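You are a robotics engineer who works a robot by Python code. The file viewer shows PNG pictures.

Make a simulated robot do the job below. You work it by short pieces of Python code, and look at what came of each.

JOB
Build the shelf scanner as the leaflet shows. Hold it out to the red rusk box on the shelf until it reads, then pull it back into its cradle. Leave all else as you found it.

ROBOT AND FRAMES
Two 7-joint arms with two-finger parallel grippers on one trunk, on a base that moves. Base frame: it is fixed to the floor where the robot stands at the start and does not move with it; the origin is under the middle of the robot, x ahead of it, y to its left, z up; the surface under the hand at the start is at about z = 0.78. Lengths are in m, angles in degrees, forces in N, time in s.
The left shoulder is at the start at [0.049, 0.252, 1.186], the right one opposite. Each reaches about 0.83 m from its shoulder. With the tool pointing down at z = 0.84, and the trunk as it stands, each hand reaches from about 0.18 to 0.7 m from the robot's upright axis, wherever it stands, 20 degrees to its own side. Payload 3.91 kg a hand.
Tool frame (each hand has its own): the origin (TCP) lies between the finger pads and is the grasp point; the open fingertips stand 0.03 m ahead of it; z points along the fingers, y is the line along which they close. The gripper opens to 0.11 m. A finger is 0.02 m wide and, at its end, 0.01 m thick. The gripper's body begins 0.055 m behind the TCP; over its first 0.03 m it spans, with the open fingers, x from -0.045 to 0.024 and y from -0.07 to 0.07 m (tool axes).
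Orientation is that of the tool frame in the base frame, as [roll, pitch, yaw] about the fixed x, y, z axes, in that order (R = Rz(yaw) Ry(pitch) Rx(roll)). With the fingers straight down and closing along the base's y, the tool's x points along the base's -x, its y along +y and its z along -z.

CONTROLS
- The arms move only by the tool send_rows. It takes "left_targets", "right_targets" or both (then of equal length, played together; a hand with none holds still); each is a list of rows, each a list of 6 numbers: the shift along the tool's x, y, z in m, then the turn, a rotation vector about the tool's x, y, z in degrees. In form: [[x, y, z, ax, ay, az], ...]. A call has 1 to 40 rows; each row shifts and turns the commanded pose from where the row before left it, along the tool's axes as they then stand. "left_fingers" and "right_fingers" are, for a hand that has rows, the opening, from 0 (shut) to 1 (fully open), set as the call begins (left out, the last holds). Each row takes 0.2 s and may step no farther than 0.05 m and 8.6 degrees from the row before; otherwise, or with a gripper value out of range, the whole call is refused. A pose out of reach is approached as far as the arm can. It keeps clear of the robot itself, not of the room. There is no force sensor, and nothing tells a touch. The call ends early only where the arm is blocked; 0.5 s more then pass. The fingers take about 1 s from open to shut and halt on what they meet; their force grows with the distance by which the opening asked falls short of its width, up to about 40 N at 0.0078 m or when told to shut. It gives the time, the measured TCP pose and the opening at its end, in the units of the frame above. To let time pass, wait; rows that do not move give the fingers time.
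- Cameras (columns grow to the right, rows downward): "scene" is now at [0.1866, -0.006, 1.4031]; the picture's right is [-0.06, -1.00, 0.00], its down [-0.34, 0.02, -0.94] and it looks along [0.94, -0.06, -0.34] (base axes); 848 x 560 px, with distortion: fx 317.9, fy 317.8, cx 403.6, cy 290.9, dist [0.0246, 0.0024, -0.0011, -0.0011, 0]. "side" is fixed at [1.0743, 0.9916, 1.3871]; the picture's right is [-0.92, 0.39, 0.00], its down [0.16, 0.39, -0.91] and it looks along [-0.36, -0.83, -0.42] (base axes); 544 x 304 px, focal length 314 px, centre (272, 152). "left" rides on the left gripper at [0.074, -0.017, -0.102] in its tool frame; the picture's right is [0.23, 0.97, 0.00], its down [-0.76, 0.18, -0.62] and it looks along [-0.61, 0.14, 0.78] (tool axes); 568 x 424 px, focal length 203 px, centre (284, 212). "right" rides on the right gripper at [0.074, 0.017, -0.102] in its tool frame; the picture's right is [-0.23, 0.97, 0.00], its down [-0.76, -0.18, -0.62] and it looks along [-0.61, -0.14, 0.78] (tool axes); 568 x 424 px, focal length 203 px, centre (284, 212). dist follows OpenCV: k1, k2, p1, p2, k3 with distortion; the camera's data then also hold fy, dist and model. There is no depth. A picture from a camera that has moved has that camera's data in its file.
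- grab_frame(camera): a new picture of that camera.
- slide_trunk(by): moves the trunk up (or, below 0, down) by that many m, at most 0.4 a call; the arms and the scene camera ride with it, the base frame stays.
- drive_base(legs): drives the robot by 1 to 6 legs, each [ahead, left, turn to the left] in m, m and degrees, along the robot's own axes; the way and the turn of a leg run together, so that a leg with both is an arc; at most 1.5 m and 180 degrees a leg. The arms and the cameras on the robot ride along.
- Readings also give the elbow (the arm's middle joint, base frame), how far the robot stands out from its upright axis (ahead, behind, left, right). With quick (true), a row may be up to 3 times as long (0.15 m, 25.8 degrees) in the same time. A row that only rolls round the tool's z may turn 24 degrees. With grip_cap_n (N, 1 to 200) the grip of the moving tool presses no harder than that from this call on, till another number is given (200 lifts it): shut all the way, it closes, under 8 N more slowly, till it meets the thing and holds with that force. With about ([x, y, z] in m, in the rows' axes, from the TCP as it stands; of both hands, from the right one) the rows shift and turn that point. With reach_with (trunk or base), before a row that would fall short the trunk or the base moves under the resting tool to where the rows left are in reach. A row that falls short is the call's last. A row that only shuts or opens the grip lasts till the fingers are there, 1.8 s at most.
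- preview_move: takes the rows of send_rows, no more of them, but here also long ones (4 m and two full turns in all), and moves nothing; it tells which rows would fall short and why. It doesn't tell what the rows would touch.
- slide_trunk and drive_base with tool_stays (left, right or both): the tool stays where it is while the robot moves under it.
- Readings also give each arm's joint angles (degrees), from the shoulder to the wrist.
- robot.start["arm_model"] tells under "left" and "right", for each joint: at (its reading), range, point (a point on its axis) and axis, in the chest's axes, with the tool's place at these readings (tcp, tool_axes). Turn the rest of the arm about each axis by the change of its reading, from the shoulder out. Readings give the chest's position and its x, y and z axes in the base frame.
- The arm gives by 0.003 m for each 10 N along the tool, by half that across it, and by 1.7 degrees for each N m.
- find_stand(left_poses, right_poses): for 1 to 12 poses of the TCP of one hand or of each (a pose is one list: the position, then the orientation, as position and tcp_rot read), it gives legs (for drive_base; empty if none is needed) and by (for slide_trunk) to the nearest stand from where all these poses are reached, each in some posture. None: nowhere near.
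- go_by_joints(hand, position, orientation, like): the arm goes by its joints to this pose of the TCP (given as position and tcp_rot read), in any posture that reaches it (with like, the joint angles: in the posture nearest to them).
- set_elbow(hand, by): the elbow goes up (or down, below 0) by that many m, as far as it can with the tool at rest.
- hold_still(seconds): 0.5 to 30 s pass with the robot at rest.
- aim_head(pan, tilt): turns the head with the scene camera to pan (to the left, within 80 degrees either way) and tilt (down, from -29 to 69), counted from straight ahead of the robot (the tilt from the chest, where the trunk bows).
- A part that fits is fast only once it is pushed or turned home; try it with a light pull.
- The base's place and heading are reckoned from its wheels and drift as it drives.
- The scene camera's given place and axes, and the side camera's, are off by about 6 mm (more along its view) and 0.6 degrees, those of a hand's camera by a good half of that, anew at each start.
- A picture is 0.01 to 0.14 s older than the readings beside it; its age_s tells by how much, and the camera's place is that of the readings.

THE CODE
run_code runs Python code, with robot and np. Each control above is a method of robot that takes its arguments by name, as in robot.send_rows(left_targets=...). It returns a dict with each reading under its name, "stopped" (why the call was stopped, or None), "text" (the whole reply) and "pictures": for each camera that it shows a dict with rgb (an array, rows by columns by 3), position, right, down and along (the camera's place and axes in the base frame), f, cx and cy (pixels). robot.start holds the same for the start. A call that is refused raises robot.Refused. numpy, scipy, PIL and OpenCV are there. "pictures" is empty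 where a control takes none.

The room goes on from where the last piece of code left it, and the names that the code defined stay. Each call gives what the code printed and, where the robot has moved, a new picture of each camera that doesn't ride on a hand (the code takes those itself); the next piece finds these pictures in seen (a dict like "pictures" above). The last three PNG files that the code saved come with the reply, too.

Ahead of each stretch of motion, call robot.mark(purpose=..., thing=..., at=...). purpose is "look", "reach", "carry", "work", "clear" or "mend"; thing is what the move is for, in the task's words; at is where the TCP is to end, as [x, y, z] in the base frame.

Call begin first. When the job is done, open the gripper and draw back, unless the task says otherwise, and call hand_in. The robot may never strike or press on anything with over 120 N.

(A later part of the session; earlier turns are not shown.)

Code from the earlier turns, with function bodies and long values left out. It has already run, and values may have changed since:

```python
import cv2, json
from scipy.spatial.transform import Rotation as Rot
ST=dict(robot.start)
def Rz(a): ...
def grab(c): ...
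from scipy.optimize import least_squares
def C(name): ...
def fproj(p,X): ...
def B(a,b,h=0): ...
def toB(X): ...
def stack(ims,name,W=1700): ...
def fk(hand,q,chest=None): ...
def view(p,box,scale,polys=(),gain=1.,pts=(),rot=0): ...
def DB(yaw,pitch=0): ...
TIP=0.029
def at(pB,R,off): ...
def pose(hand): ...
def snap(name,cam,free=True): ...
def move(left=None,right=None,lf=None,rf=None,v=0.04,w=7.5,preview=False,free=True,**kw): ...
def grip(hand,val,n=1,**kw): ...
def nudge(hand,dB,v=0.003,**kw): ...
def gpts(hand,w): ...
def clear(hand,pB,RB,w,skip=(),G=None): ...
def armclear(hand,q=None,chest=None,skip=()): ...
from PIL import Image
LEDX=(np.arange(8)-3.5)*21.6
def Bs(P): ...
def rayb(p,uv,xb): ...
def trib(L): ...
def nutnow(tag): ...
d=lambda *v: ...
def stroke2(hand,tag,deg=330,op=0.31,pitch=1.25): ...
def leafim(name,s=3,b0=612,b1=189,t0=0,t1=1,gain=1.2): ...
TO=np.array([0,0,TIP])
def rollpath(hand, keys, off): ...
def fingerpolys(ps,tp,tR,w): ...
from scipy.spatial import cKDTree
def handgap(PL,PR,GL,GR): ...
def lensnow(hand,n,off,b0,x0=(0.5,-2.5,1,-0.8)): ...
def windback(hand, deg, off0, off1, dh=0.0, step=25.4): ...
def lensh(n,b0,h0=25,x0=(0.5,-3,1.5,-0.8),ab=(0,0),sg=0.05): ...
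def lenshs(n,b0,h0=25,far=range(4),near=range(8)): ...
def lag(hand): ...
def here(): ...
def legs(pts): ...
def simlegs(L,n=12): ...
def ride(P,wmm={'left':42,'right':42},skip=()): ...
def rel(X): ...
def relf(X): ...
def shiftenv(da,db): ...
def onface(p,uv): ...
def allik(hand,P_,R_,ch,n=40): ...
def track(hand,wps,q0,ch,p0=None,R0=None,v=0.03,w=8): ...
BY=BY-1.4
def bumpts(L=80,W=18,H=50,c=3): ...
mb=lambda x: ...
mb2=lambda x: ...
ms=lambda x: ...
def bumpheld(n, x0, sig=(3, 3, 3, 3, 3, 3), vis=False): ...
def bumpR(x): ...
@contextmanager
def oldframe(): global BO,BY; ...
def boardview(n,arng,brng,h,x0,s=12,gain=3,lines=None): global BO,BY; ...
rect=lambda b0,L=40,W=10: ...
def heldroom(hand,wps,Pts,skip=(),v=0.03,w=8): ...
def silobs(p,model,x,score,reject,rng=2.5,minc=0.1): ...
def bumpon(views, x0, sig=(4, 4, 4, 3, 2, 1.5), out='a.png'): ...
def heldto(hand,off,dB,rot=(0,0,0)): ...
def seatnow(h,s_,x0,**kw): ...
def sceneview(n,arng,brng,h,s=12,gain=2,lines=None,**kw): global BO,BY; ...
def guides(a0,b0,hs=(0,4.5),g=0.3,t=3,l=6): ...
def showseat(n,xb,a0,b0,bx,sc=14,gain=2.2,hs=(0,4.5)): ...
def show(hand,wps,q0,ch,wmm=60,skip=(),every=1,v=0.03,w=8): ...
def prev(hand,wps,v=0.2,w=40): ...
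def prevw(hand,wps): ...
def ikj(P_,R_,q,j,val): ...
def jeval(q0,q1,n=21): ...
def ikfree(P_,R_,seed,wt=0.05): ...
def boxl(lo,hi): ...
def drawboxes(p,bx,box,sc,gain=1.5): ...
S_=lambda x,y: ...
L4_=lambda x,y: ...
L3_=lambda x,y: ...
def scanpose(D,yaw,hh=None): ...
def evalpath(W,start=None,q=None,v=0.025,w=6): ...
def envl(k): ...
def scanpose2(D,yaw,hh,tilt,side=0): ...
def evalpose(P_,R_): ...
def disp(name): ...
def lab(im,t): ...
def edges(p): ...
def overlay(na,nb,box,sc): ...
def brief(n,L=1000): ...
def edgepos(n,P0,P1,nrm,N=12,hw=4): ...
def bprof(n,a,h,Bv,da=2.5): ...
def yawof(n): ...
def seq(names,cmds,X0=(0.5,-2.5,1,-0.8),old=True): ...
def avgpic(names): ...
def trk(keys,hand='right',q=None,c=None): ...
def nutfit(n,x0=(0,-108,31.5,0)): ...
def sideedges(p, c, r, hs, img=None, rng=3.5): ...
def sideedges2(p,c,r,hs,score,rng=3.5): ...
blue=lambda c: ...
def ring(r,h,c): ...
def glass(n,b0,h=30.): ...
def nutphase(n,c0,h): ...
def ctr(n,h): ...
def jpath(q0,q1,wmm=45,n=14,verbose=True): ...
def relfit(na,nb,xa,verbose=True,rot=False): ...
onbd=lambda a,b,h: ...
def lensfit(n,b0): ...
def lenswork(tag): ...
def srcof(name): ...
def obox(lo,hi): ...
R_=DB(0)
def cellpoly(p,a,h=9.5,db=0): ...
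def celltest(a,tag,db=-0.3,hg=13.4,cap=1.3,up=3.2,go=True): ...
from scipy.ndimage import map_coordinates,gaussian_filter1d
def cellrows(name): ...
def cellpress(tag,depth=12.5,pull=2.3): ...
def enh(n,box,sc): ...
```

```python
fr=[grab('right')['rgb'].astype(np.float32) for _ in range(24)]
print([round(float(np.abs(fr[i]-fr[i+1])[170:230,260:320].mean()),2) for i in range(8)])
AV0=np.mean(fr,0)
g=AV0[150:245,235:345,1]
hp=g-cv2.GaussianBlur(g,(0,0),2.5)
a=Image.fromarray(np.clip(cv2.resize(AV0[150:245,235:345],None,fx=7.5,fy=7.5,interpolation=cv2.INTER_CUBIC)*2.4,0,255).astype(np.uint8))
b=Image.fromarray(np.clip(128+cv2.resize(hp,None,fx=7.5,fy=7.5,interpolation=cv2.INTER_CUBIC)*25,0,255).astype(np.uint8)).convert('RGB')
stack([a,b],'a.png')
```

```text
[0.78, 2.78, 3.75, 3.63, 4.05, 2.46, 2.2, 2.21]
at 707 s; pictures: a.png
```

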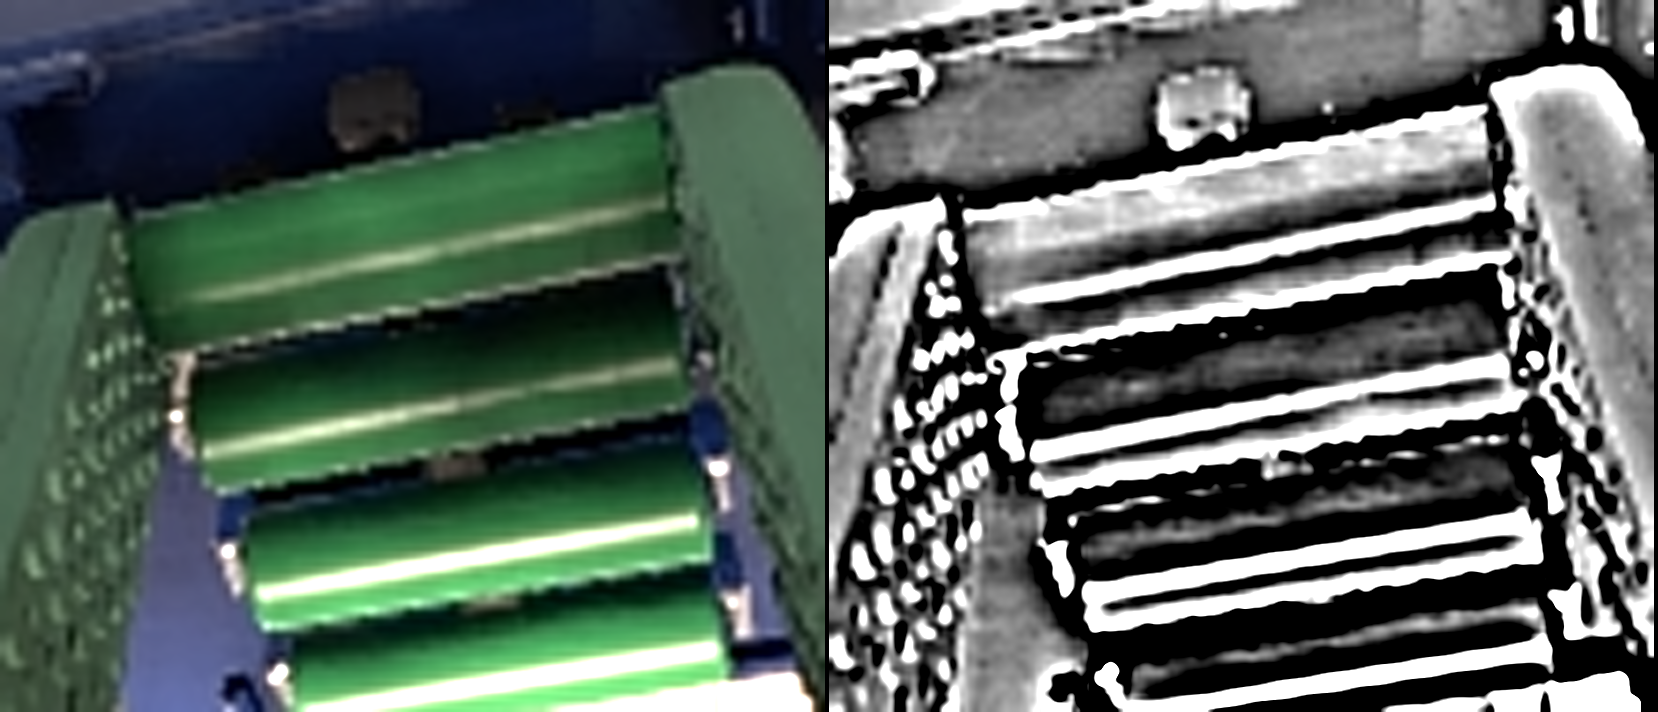

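```python
def silpts(p,a,h,b=165.3,r=7.0,ss=np.linspace(-16,16,17)):
    c=toB(np.array(p['position']));v=np.array([c[0]-a,c[2]-h]);L=np.linalg.norm(v);u=v/L;n=np.array([-u[1],u[0]]);out=[]
    for sg in(1,-1):
        t=np.array([a,h])+r*(r/L*u+sg*np.sqrt(1-(r/L)**2)*n)
        out.append(np.array(fproj(p,Bs(np.c_[np.full(len(ss),t[0]),b+ss,np.full(len(ss),t[1])]))))
    return out
def celledges(name,a,h,rng=2.5):
    p=C(name);im=p['rgb'].astype(float);g=im[...,1]-0.5*(im[...,0]+im[...,2]);out=[]
    S=silpts(p,a,h);t=np.arange(-rng-2,rng+2.01,0.1)
    for k,uv in enumerate(S):
        dr=uv[-1]-uv[0];n=np.array([-dr[1],dr[0]]);n/=np.linalg.norm(n)
        if n@(S[1-k].mean(0)-uv.mean(0))<0: n=-n
        P=uv[None]+t[:,None,None]*n;v=map_coordinates(g,[P[...,1]-.5,P[...,0]-.5],order=3).mean(1);dv=gaussian_filter1d(v,5,order=1)
        m=np.abs(t)<=rng;i=np.argmax(np.where(m,dv,-9));out.append((uv.mean(0)+t[i]*n,n,t[i],dv[i]))
    return out
def cellfit(names,a0,h0,hs=3.):
    x=np.array([a0,h0],float)
    for it in range(2):
        E={n:celledges(n,*x) for n in names}
        s=least_squares(lambda y:np.r_[[ (silpts(C(n),*y)[k].mean(0)-E[n][k][0])@E[n][k][1]/0.3 for n in names for k in(0,1)],(y[1]-h0)/hs],x);x=s.x
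    return np.round(x,2),np.round(s.fun[:-1]*.3,2)
for n in('J6r','J7a','K4o','K4a','K4b','K4c'): print(n,[cellfit([n],a,11,0.01)[0][0] for a in(-29,-9,11,31)])
print(cellfit(['K2a','K1a','K3a'],-29,11),cellfit(['K2a','K1a','J6r','J7a'],-9,11))
print('lean',np.round(Rz(-BY)@DB(0,30)[:,2],2),'earlier roll',np.round(Rz(-BY)@Rot.from_matrix(DB(180,0)@DB(180,28).T).as_rotvec(degrees=True),1),'pitch+ is',np.round(Rz(-BY)@Rot.from_matrix(DB(0,30)@DB(0,0).T).as_rotvec(degrees=True),1))
AXC=np.array([-29.4,165.2,11.0])
def cpose(th,rho=4.0,F=0.,up=0.):
    R=DB(0,th);z=R[:,2];f=np.array([0,0,-F]);fz=(f@z)*z
    return B(*(AXC+[0,0,up]))-z*(TIP+rho/1000)+(fz/3.3+(f-fz)/6.0)/1000,R
q0=np.array(ST['right_joint angles']);ch=(np.array(ST['chest position']),np.array(ST['chest axes']).T)
pl,Rl_,el=fk('left',ST['left_joint angles'],ch);LA=np.linspace(el,pl-Rl_[:,2]*0.19,12)
for th in(-45,-36,-30,30,36,45):
    P,R=cpose(th);o=track('right',[pose('right'),(P,R)],q0,ch);q=o[-1][0];Gp=P+gpts('right',55)[0]@R.T/1000
    pr,Rr_,er=fk('right',q,ch)
    print(th,np.round(q).astype(int).tolist(),'e%.1f'%max(x[1] for x in o),clear('right',toB(P),Rz(-BY)@R,55,('cells','guides','board'),gpts('right',55)),armclear('right',q,ch)[:2],handgap([pose('left')],[(P,R)],gpts('left',34)[0],gpts('right',55)[0]),int(cKDTree(LA).query(Gp)[0].min()*1000-60))
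```

```text
J6r [np.float64(-29.35), np.float64(-8.94), np.float64(11.74), np.float64(31.88)]
J7a [np.float64(-28.84), np.float64(-8.06), np.float64(13.0), np.float64(33.2)]
K4o [np.float64(-30.75), np.float64(-9.43), np.float64(11.72), np.float64(32.76)]
K4a [np.float64(-28.72), np.float64(-8.41), np.float64(12.96), np.float64(29.23)]
K4b [np.float64(-28.33), np.float64(-7.92), np.float64(13.85), np.float64(29.66)]
K4c [np.float64(-28.37), np.float64(-7.84), np.float64(13.45), np.float64(29.72)]
(array([-29.02,  11.43]), array([-0.16, -1.21, -1.1 , -0.28, -0.73, -0.46])) (array([-9.24, 11.88]), array([-0.22, -1.08, -1.03, -0.67, -0.63, -1.17, -1.44, -0.36]))
lean [ 0.5   0.   -0.87] earlier roll [ -0. -28.   0.] pitch+ is [  0. -30.   0.]
-45 [102, -16, -77, 12, -66, 101, -110] e0.3 (np.float64(1.5563491861041143), 'plate', np.str_('finger')) (93, 'leaflet') [60] 137
-36 [101, -7, -79, 35, -70, 94, -98] e0.0 (np.float64(2.6000000000000227), 'bumpL', np.str_('finger')) (91, 'bumpR') [60] 136
-30 [102, -6, -80, 42, -74, 92, -93] e0.0 (np.float64(2.5999999999999943), 'bumpL', np.str_('finger')) (94, 'bumpR') [59] 135
30 [115, -15, -104, 69, -107, 94, -56] e0.0 (np.float64(2.5999999999999943), 'bumpL', np.str_('finger')) (142, 'lensL') [50] 57
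36 [115, -18, -106, 69, -110, 96, -54] e0.0 (np.float64(2.784862284632427), 'bumpL', np.str_('finger')) (142, 'lensL') [45] 42
45 [114, -21, -110, 67, -115, 100, -51] e0.0 (np.float64(6.590854683880016), 'bumpL', np.str_('finger')) (140, 'lensL') [41] 25
at 707 s; pictures: none, as the robot has not moved
```

```python
AXC=np.array([-29.4,165.1,11.3])
def boardshift(na,nb,verbose=False):
    # motion of the scanner relative to the hand camera between two pictures, taken at cell 4's centre (board axes, mm)
    pa,pb=C(na),C(nb);P=[]
    for a in(-10,10,30):
        for b in(140.8,143,192.5,194.6): P.append((a,b,11))
    P+=[(-20,167.7,5),(0,167.7,5),(20,167.7,5),(-40,167.7,5),(-46,132,4),(-46,143,4),(-46,203,4),(-46,192,4),(-36,132,4),(-36,203,4),(-40,212,2),(-40,212,47),(-40,232,47),(-40,232,2),(-46,236,0),(-43,90,19),(-20.5,126,21),(-36.15,LEDX[-1],20),(-36.15,LEDX[-2],20),(-14,110,34),(0,110,37)]
    X=Bs(np.array([onbd(*x) for x in P]));ua=np.array(fproj(pa,X))
    im=pa['rgb'].astype(float);keep=[]
    for i,(u,v) in enumerate(ua):
        fing=(v>150 and v<260 and ((u<262-0.05*(v-175) and u>215-0.9*(v-175) and v>166) or (u>314+0.25*(v-160) and u<350+0.7*(v-160))))
        keep.append(8<u<560 and 8<v<232-0.14*(u-284) and not fing)
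    keep=np.array(keep);X,ua=X[keep],ua[keep]
    f=lambda p:np.clip(np.sqrt(p['rgb'].astype(np.float32).mean(2))*18,0,255).astype(np.uint8)
    ub,st,_=cv2.calcOpticalFlowPyrLK(f(pa),f(pb),(ua-.5).astype(np.float32),None,winSize=(13,13),maxLevel=0);ub=ub+.5;st=st[:,0]>0
    c0=B(*AXC)
    def mk(x): return (X-c0)@Rot.from_rotvec(x[3:],degrees=True).as_matrix().T+c0+Rz(BY)@x[:3]/1000
    s=least_squares(lambda x:np.r_[((np.array(fproj(pa,mk(x)))-ub)[st]/0.15).ravel(),x[:2]/0.8,x[3:]/0.3],np.zeros(6),loss='soft_l1')
    if verbose: print(np.round(ub-ua,2)[st].tolist())
    return np.round(s.x[:3],2),int(st.sum()),round(float(np.median(np.abs(s.fun[:-5]))*.15),2)
for a_,b_ in(('K4b','K4c'),('K4b','K4d'),('J7a','J7b'),('K3b','K3d'),('K0b','K0c'),('K1a','K1b')): print(a_,b_,boardshift(a_,b_))
```

```text
K4b K4c (array([-0.07,  0.04,  0.09]), 19, 0.06)
K4b K4d (array([ 0.16, -0.77, -2.84]), 19, 0.33)
J7a J7b (array([ 0.61, -0.15, -2.41]), 20, 0.18)
K3b K3d (array([ 0.94,  0.47, -2.27]), 22, 0.11)
K0b K0c (array([-0.04,  0.27, -0.37]), 25, 0.08)
K1a K1b (array([ 0.01,  0.02, -0.09]), 26, 0.06)
at 707 s; pictures: none, as the robot has not moved
```

```python
print('K2',boardshift('K2a','K2b'),'J8',boardshift('J8a','J8b'),'J9',boardshift('J9a','J9b'),boardshift('J9b','J9c'))
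robot.mark(purpose='mend',thing='cell 4 (press it home)',at=at((-29.3,165,13),R_,TO).tolist())
nudge('right',(0.3,0,-2.6),0.004,free=False)
grip('right',0.48)
nudge('right',(0,0,3.3),0.004,free=False)
grip('right',0.0);snap('K5a','right',False)
nudge('right',(0,0,-9.5),0.0045,free=False);snap('K5b','right',False)
nudge('right',(0,0,6.0),0.006,free=False);snap('K5c','right',False)
grip('right',0.475);snap('K5d','right',False)
print(boardshift('K5a','K5b'),boardshift('K5a','K5c'),boardshift('K5a','K5d'))
stack([view(C('K5'+n),(215,105,355,235),6,gain=1.8) for n in'bd'],'a.png')
```

```text
K2 (array([-0.04,  0.11, -0.39]), 27, 0.08) J8 (array([ 0.71, -0.83, -3.42]), 22, 0.2) J9 (array([ 0.18, -0.37, -3.14]), 26, 0.12) (array([ 0.13, -0.04, -2.27]), 25, 0.11)
t=707.9 right tip [-29.3 165.3  12. ] [0. 0. 0.] meas-cmd [ 0.4 -0.1  0.4 -0.  -0.1  0. ] w=48.7 q [107, -6, -88, 62, -95, 90, -73]
t=708.7 right grip w=52.9 meas-cmd [ 0.4  0.2  0.3 -0.  -0.1  0. ] None
t=709.2 right tip [-29.3 165.3  15.3] [0. 0. 0.] meas-cmd [ 1.1  0.1 -0.2 -0.1 -0.1  0. ] w=52.9 q [107, -6, -88, 62, -95, 91, -73]
t=710.1 right grip w=48.9 meas-cmd [ 0.6 -0.4 -0.7 -0.3 -0.1  0. ] None
t=710.9 right tip [-29.3 165.3   5.8] [0. 0. 0.] meas-cmd [ 0.7 -0.6  8.8 -0.2 -0.2 -0. ] w=48.9 q [107, -6, -88, 62, -95, 91, -73]
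t=711.5 right tip [-29.3 165.3  11.8] [0. 0. 0.] meas-cmd [ 0.7 -0.6  2.8 -0.2 -0.2 -0. ] w=48.9 q [107, -6, -88, 62, -95, 91, -73]
t=712.2 right grip w=52.8 meas-cmd [ 0.6 -0.8  1.3 -0.1 -0.2  0. ] None
(array([ 0.16,  0.29, -0.19]), 20, 0.1) (array([ 0.16,  0.28, -0.12]), 20, 0.08) (array([ 0.08, -0.04,  2.65]), 20, 0.17)
at 712 s; pictures: scene, side, a.png
```

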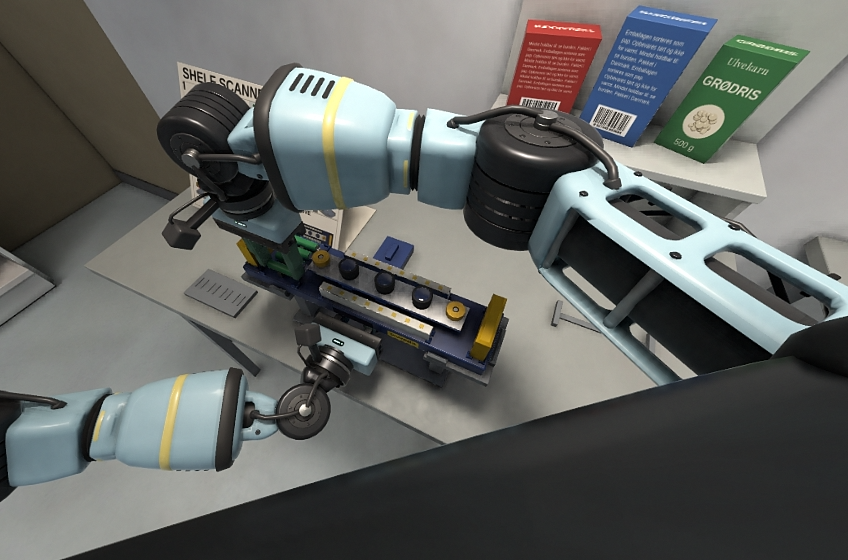

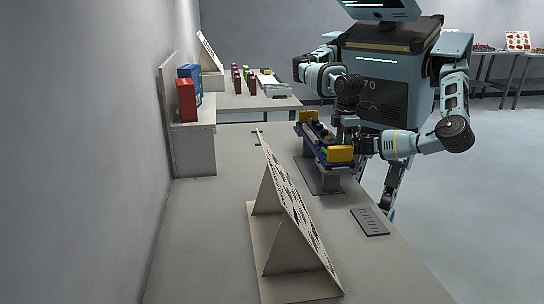

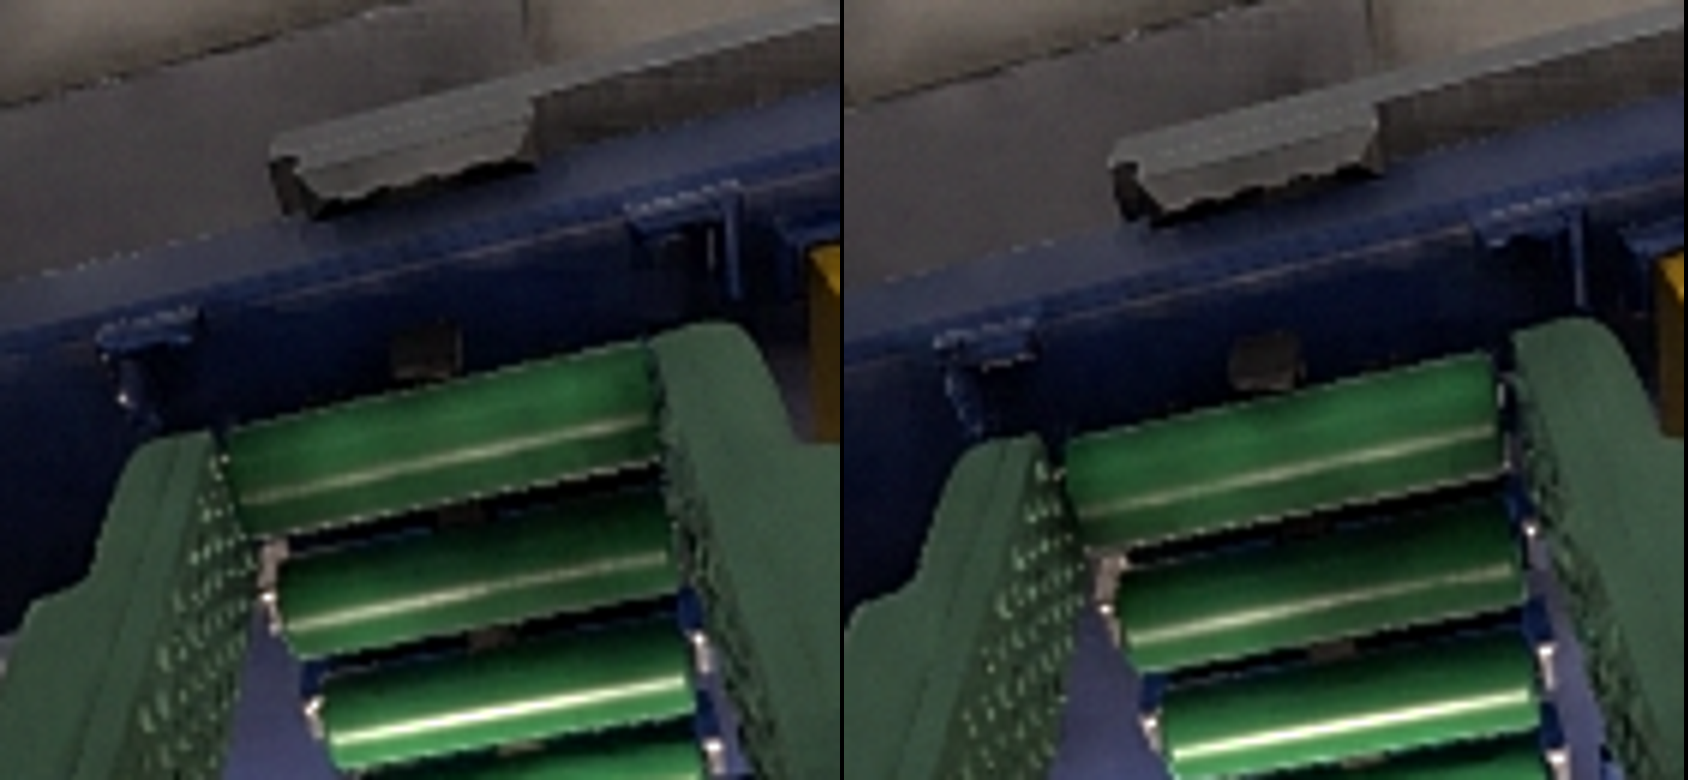

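```python
def lighttest(tag,pre=(0,0,2.6),up=1.8):
    if pre is not None: nudge('right',pre,0.004,free=False)
    grip('right',0.0,grip_cap_n=1.3);snap(tag+'a','right',False)
    nudge('right',(0,0,up),0.004,free=False);snap(tag+'b','right',False)
    x=boardshift(tag+'a',tag+'b');print(tag,'scanner relative to hand',x)
    for n in'ab': cellrows(tag+n)
    return x[0]
x=lighttest('K6',(0,-0.3,2.6))
```

```text
t=712.7 right tip [-29.3 165.   14.4] [0. 0. 0.] meas-cmd [-1.1 -0.2  0.1 -0.2 -0.2  0. ] w=52.8 q [107, -6, -88, 62, -95, 91, -72]
t=713.3 right grip w=49.7 meas-cmd [-0.9 -0.3  0.1 -0.2 -0.2  0. ] None
t=713.8 right tip [-29.3 165.   16.2] [0. 0. 0.] meas-cmd [-0.8 -0.2 -1.4 -0.2 -0.2  0. ] w=49.7 q [107, -6, -88, 62, -95, 91, -72]
K6 scanner relative to hand (array([ 0.03, -0.1 , -0.29]), 19, 0.17)
K6a ['-7.1u', '+11.8d', '+33.5d', '+46.3d', '+49.4u', '+53.2d', '+57.9u', '+63.3d']
K6b ['-7.1u', '+11.5d', '+28.8u', '+33.3d', '+39.6u', '+42.3u', '+46.2d', '+49.3u', '+52.9d', '+57.6u', '+63.1d']
at 714 s; pictures: scene, side
```

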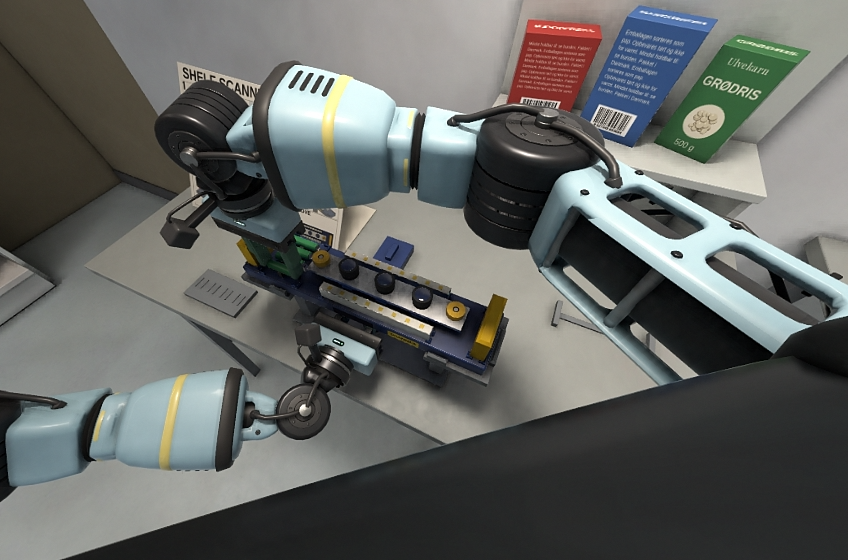

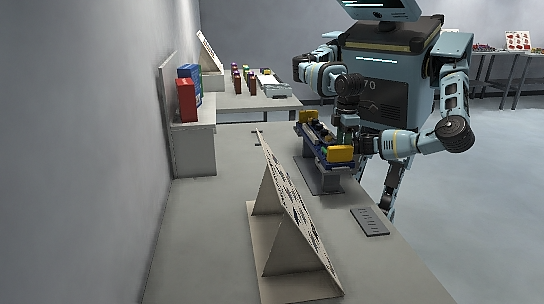

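```python
grip('right',0.495,grip_cap_n=200);snap('K6c','right',False);print(boardshift('K6b','K6c'));cellrows('K6c')
```

```text
t=714.4 right grip w=54.8 meas-cmd [ 0.2 -0.7  0.6  0.3  0.   0. ] None
(array([-0.84, -0.34, -1.83]), 19, 0.26)
K6c ['-9.2u', '+9.3d', '+26.6u', '+31.3d', '+36.9u', '+44.1d', '+47.1u', '+50.9d', '+55.1u', '+61.1d', '+63.9u']
at 714 s; pictures: scene, side
```

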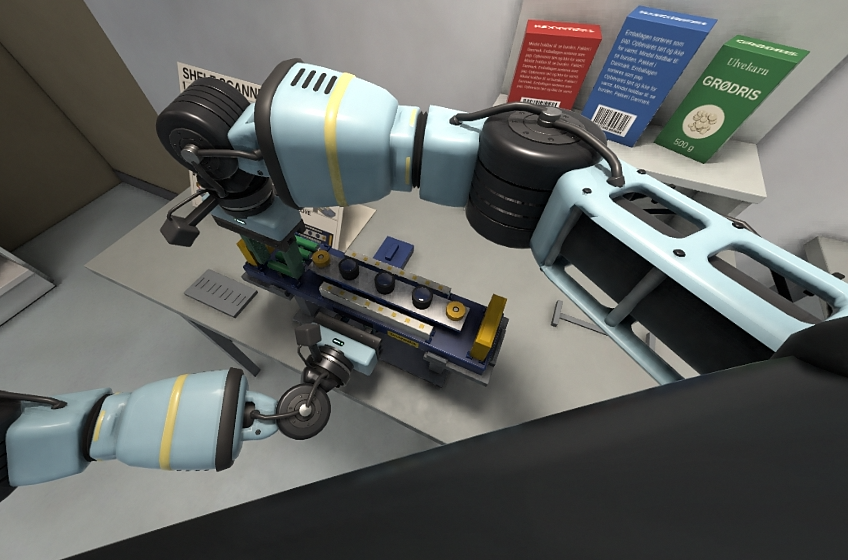

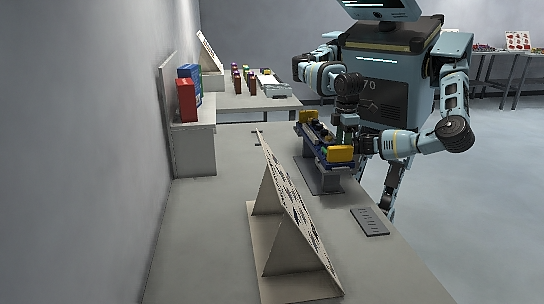

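```python
robot.mark(purpose='mend',thing='cell 3 (press it home)',at=at((-9.6,165,14),R_,TO).tolist())
move(right=[(at((-16,165.0,15),R_,TO),R_,0.01),(at((-9.8,164.9,13.2),R_,TO),R_,0.008),(at((-9.8,164.9,14.7),R_,TO),R_,0.008)],free=False)
x=lighttest('K7',None)
```

```text
t=715.5 right tip [ -9.8 164.9  14.7] [0. 0. 0.] meas-cmd [-0.2 -0.2  0.1  0.3  0.   0. ] w=54.8 q [107, -5, -87, 60, -95, 90, -76]
t=716.3 right grip w=49.5 meas-cmd [ 0.1 -0.5  0.3  0.2  0.   0. ] None
t=716.9 right tip [ -9.8 164.9  16.5] [0. 0. 0.] meas-cmd [ 0.2 -0.6 -1.4  0.1  0.   0. ] w=49.9 q [107, -5, -87, 60, -95, 90, -76]
K7 scanner relative to hand (array([-0.08,  0.11,  0.02]), 22, 0.08)
K7a ['-36.3u', '-15.2d', '-7.4u', '+10.8d', '+28.7u', '+33.3d', '+37.7u', '+41.7u', '+45.4d', '+48.5u', '+52.2d']
K7b ['-36.5u', '-15.3d', '-7.0u', '+10.9d', '+28.5u', '+33.2d', '+37.7u', '+41.4u', '+45.3d', '+48.3u', '+52.0d']
at 717 s; pictures: scene, side
```

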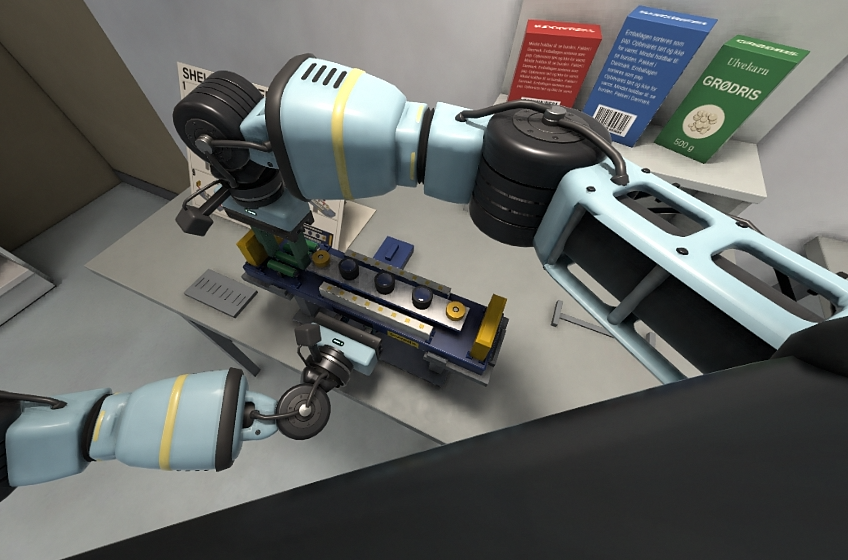

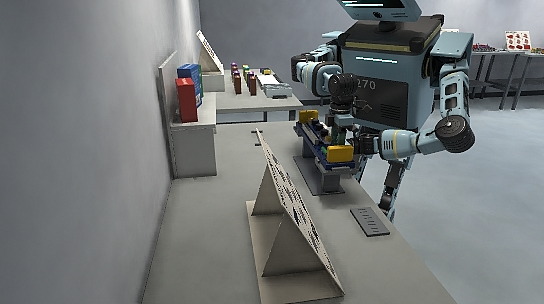

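```python
prev='K7a'
for i in range(4):
    nudge('right',(0,0,0.7),0.004,free=False);snap('K7c%d'%i,'right',False);x=boardshift('K7a','K7c%d'%i);print('pull %.1f'%(2.5+0.7*i),x);cellrows('K7c%d'%i)
    if x[0][2]<-1.2: break
```

```text
t=717.2 right tip [ -9.8 164.9  17.2] [0. 0. 0.] meas-cmd [-0.4 -0.5 -2.9  0.1  0.1  0. ] w=49.9 q [107, -5, -87, 60, -95, 90, -76]
pull 2.5 (array([-0.15,  0.07,  0.07]), 22, 0.09)
K7c0 ['-36.6u', '-15.3d', '-7.0u', '+10.7d', '+28.4u', '+33.2d', '+37.9u', '+45.3d', '+48.3u', '+52.0d']
t=717.8 right tip [ -9.8 164.9  17.9] [0. 0. 0.] meas-cmd [ 0.6 -0.1 -2.1  0.   0.   0. ] w=49.9 q [107, -5, -87, 60, -95, 90, -76]
pull 3.2 (array([-0.13,  0.06, -0.75]), 22, 0.11)
K7c1 ['-37.0u', '-15.8d', '-7.6u', '+10.1d', '+28.0u', '+32.5d', '+37.4u', '+47.7u', '+51.4d']
t=719.1 right tip [ -9.8 164.9  18.6] [0. 0. 0.] meas-cmd [0.7 0.4 1.2 0.1 0.  0. ] w=36.4 q [108, -5, -87, 60, -95, 91, -76]
pull 3.9 (array([-0.32, -0.55, -3.48]), 22, 0.19)
K7c2 ['-39.0u', '-18.2d', '+30.0d', '+34.7u', '+45.3u', '+48.9d']
at 720 s; pictures: scene, side
```

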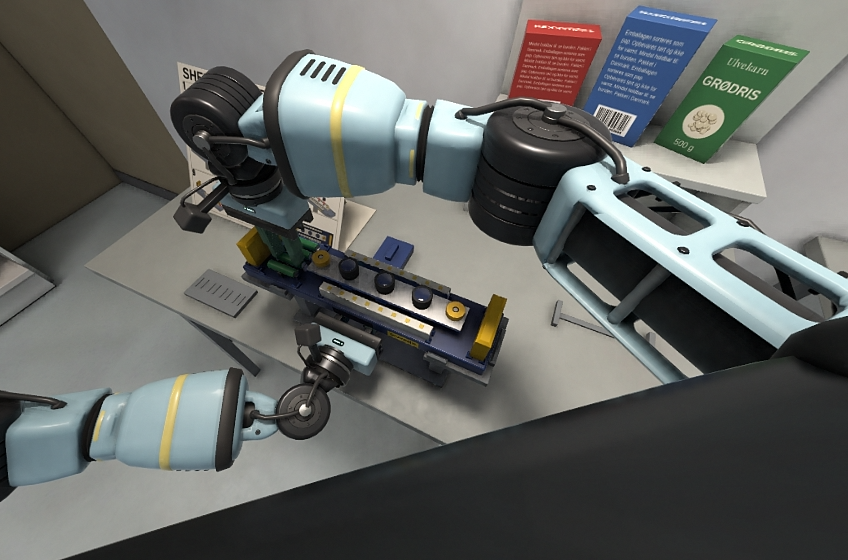

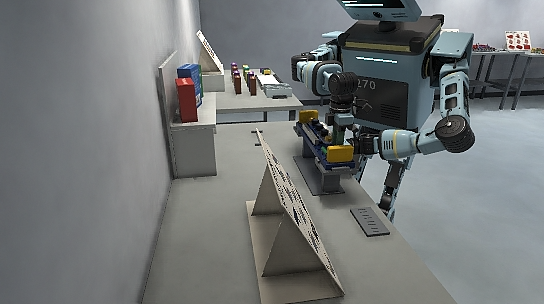

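```python
robot.mark(purpose='mend',thing='cell 4 (light pull, to see whether it is fast)',at=at((-29.5,165,15),R_,TO).tolist())
r=move(right=[(at((-12,165.0,21),R_,TO),R_,0.005),(at((-20,165.0,21),R_,TO),R_,0.004)],rf=0.495,grip_cap_n=200,free=False)
r=move(right=[(at((-28,164.9,18),R_,TO),R_,0.008),(at((-29.8,164.9,14.9),R_,TO),R_,0.005)],free=False)
x=lighttest('K8',None,up=2.2)
for i in range(3):
    nudge('right',(0,0,0.6),0.004,free=False);snap('K8c%d'%i,'right',False);x=boardshift('K8a','K8c%d'%i);print('pull %.1f'%(2.8+0.6*i),x);cellrows('K8c%d'%i)
    if x[0][2]<-0.9: break
stack([view(C(n),(215,105,355,235),6,gain=1.8) for n in('K8a','K8c%d'%i)],'a.png')
```

```text
t=720.8 right tip [-20. 165.  21.] [0. 0. 0.] meas-cmd [ 1.3  0.4 -0.7  0.1  0.  -0. ] w=54.0 q [108, -5, -87, 62, -95, 91, -74]
t=721.8 right tip [-29.8 164.9  14.9] [0. 0. 0.] meas-cmd [ 1.6  0.3 -0.2  0.1  0.  -0. ] w=54.0 q [107, -6, -88, 62, -95, 90, -73]
t=722.9 right grip w=49.3 meas-cmd [ 1.1  0.5 -0.5 -0.3  0.  -0. ] None
t=723.4 right tip [-29.8 164.9  17.1] [0. 0. 0.] meas-cmd [ 1.1  0.2  0.  -0.3  0.   0. ] w=49.4 q [107, -6, -88, 62, -95, 91, -73]
K8 scanner relative to hand (array([-0.19,  0.53, -1.73]), 19, 0.3)
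K8a ['-8.6u', '+10.2d', '+33.4d', '+45.6d', '+48.7u', '+52.5d', '+57.2u', '+62.7d']
K8b ['-8.6u', '+10.2d', '+27.2u', '+31.8d', '+36.3u', '+43.9d', '+46.9u', '+50.7d', '+55.0u', '+61.0d', '+63.8u']
t=723.9 right tip [-29.8 164.9  17.7] [0. 0. 0.] meas-cmd [ 1.   0.1  0.6 -0.3 -0.   0. ] w=49.4 q [107, -6, -88, 62, -95, 91, -73]
pull 2.8 (array([-0.31,  0.64, -2.73]), 19, 0.19)
K8c0 ['-8.7u', '+10.4d', '+30.8d', '+43.0d', '+46.0u', '+49.8d', '+54.6u', '+60.1d', '+62.9u']
at 724 s; pictures: scene, side, a.png
```

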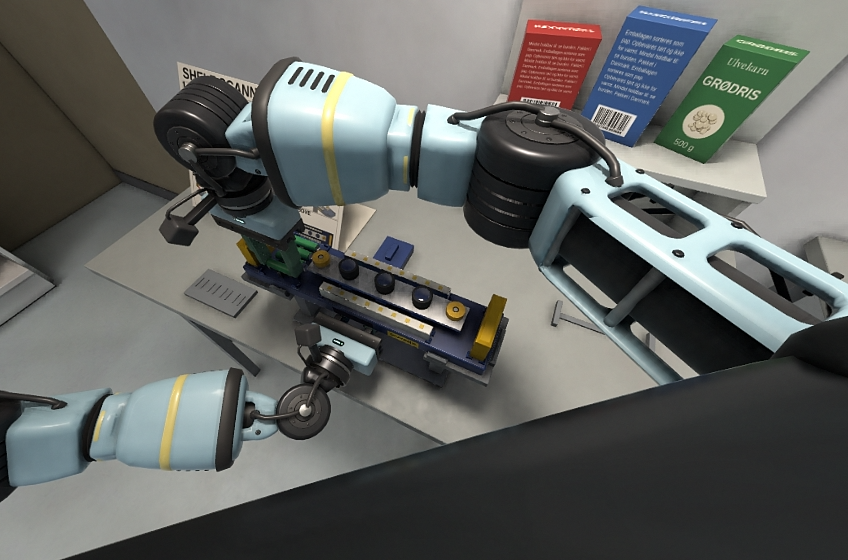

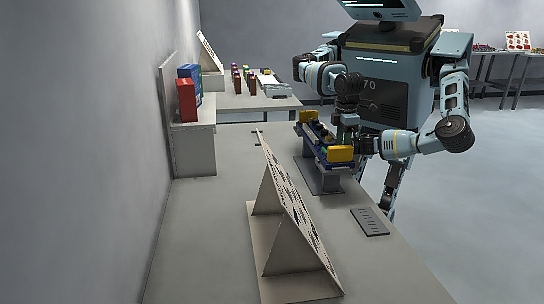

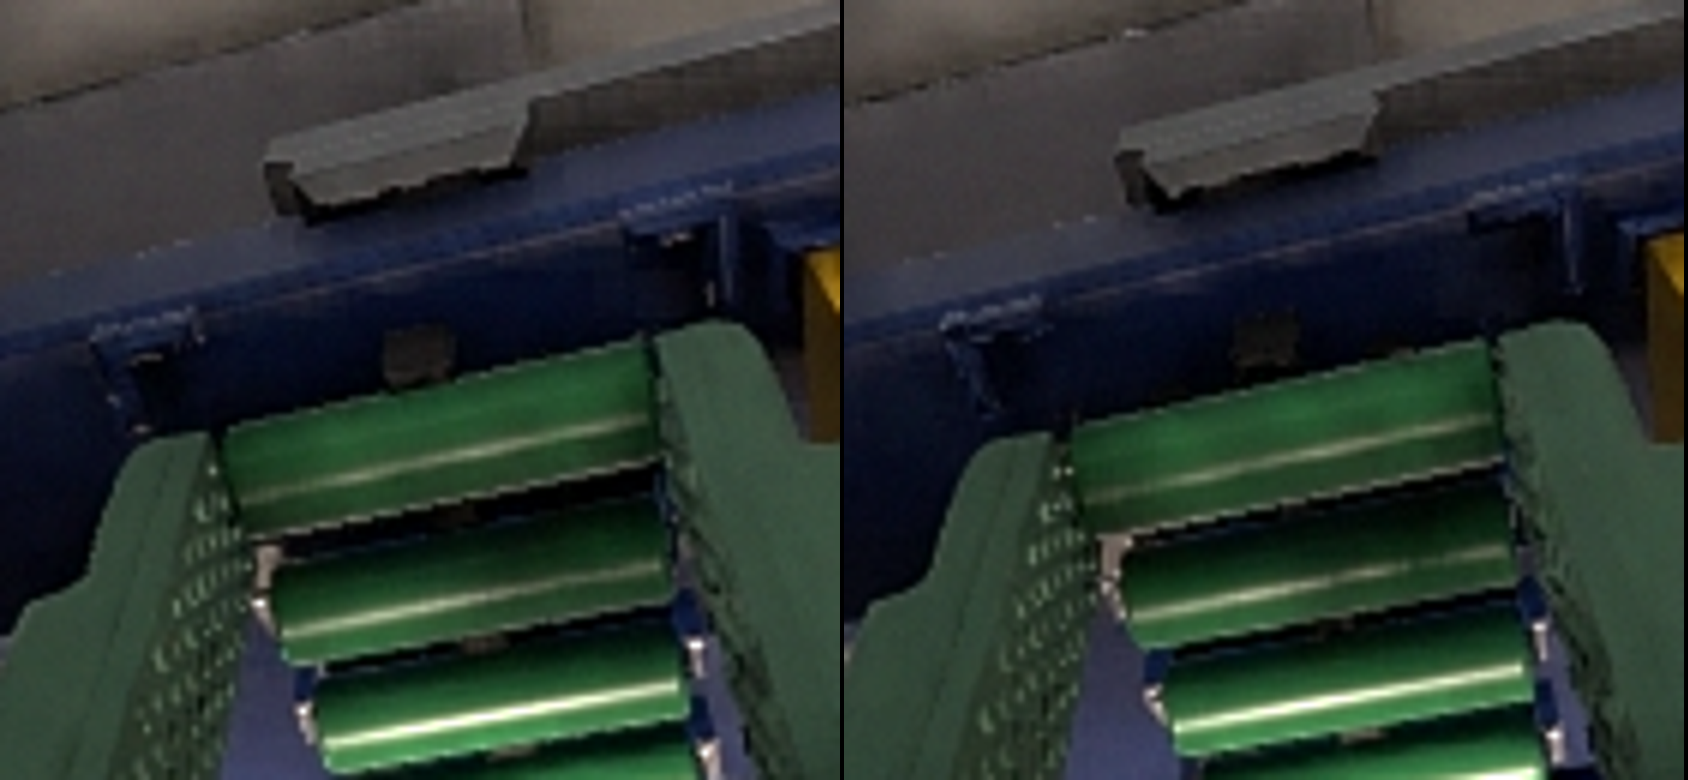

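```python
robot.mark(purpose='mend',thing='cell 4 (press it home)',at=at((-29.5,165,14),R_,TO).tolist())
move(right=[(at((-29.5,164.9,15.0),R_,TO),R_,0.004)],rf=0.0,grip_cap_n=200,free=False)
snap('K9a','right',False);cellrows('K9a')
nudge('right',(0,0,-9.5),0.0045,free=False);snap('K9b','right',False);cellrows('K9b')
nudge('right',(0,0,8.0),0.006,free=False);snap('K9c','right',False);cellrows('K9c')
grip('right',0.478);snap('K9d','right',False);cellrows('K9d')
nudge('right',(0,0,1.2),0.004,free=False)
grip('right',0.449,grip_cap_n=1.3);snap('K9e','right',False);cellrows('K9e')
```

```text
t=724.5 right tip [-29.5 164.9  15. ] [0. 0. 0.] meas-cmd [ 1.1  0.1 -0.5 -0.3 -0.  -0. ] w=48.7 q [107, -6, -88, 62, -95, 91, -73]
K9a ['-8.7u', '+10.2d', '+28.5u', '+33.1d', '+45.4d', '+48.4u', '+52.2d', '+57.0u', '+62.5d']
t=725.3 right tip [-29.5 164.9   5.5] [0. 0. 0.] meas-cmd [ 0.7 -0.1  9.2 -0.1 -0.1 -0.1] w=48.7 q [107, -6, -88, 62, -95, 90, -73]
K9b ['-8.6u', '+10.2d', '+28.6u', '+33.3d', '+38.0u', '+45.5d', '+48.6u', '+52.4d', '+57.2u', '+62.7d']
t=725.9 right tip [-29.5 164.9  13.5] [0. 0. 0.] meas-cmd [ 0.7 -0.   1.3 -0.2  0.  -0. ] w=48.7 q [107, -6, -88, 62, -95, 91, -73]
K9c ['-8.5u', '+10.2d', '+28.7u', '+33.1d', '+37.7u', '+45.5d', '+48.6u', '+52.4d', '+58.1u', '+62.6d']
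t=726.6 right grip w=52.7 meas-cmd [ 0.4  0.2 -1.2 -0.2 -0.1  0. ] None
K9d ['-7.5u', '+11.6d', '+30.0u', '+34.5d', '+39.1u', '+46.9d', '+50.1u', '+53.8d', '+58.8u', '+64.0d']
t=727.2 right tip [-29.5 164.9  14.7] [0. 0. 0.] meas-cmd [ 0.3 -1.5  0.  -0.2 -0.1  0. ] w=52.7 q [107, -6, -88, 62, -95, 91, -73]
t=727.9 right grip w=49.6 meas-cmd [ 0.9 -0.2 -0.  -0.3 -0.  -0.1] None
K9e ['-7.9u', '+10.9d', '+28.9u', '+33.3d', '+39.2u', '+45.7d', '+48.7u', '+52.5d', '+56.9u', '+62.8d']
at 728 s; pictures: scene, side
```

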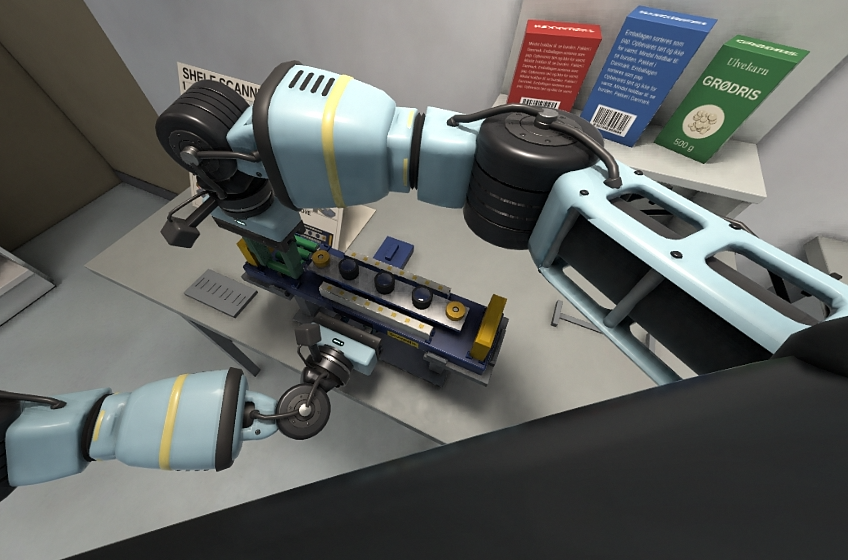

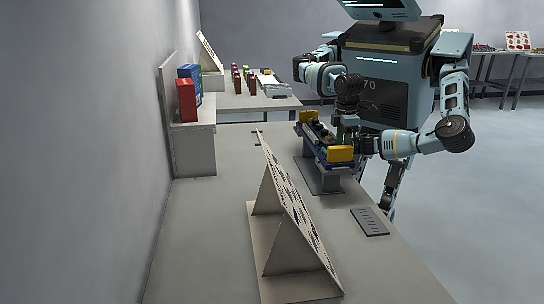

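```python
for i in range(6):
    nudge('right',(0,0,0.6 if i else 1.0),0.004,free=False);snap('K9f%d'%i,'right',False);x=boardshift('K9e','K9f%d'%i);print('pull %.1f'%(1.0+0.6*i),x);cellrows('K9f%d'%i)
    if x[0][2]<-1.0: break
```

```text
t=728.4 right tip [-29.5 164.9  15.7] [0. 0. 0.] meas-cmd [ 1.  -0.1 -1.  -0.4 -0.  -0.1] w=49.6 q [107, -6, -88, 62, -95, 91, -73]
pull 1.0 (array([ 0.12, -0.05, -0.13]), 20, 0.18)
K9f0 ['-8.0u', '+10.9d', '+28.9u', '+33.4d', '+38.1u', '+41.7u', '+45.6d', '+48.8u', '+52.5d', '+57.0u', '+62.8d']
t=728.7 right tip [-29.5 164.9  16.3] [0. 0. 0.] meas-cmd [ 1.  -0.1 -1.6 -0.4 -0.  -0. ] w=49.6 q [107, -6, -88, 62, -95, 91, -73]
pull 1.6 (array([-0.1 , -0.04,  0.13]), 20, 0.08)
K9f1 ['-7.9u', '+10.7d', '+33.4d', '+45.6d', '+48.7u', '+52.5d', '+57.1u', '+62.7d']
t=729.2 right tip [-29.5 164.9  16.9] [0. 0. 0.] meas-cmd [ 1.  -0.1 -1.8 -0.3  0.   0.1] w=49.8 q [107, -6, -88, 62, -95, 91, -73]
pull 2.2 (array([ 0.03, -0.02, -0.27]), 20, 0.11)
K9f2 ['-8.2u', '+10.6d', '+28.5u', '+33.2d', '+45.3d', '+48.5u', '+52.2d', '+57.4u', '+62.5d']
t=729.4 right tip [-29.5 164.9  17.5] [0. 0. 0.] meas-cmd [ 1.1 -0.7 -2.3 -0.2  0.1  0.1] w=49.4 q [107, -6, -88, 62, -95, 91, -73]
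pull 2.8 (array([ 0.01, -0.08, -0.63]), 20, 0.15)
K9f3 ['-8.4u', '+10.3d', '+28.4u', '+32.9d', '+41.3u', '+45.2d', '+48.2u', '+52.0d', '+56.6u', '+62.3d']
t=729.9 right tip [-29.5 164.9  18.1] [0. 0. 0.] meas-cmd [ 1.  -0.2 -0.4 -0.2  0.  -0. ] w=49.4 q [107, -6, -88, 62, -95, 91, -73]
pull 3.4 (array([ 0.15, -0.86, -2.58]), 20, 0.13)
K9f4 ['-8.8u', '+10.1d', '+26.8u', '+31.5d', '+36.4u', '+46.6u', '+50.3d', '+54.7u', '+60.6d', '+63.4u']
at 730 s; pictures: scene, side
```

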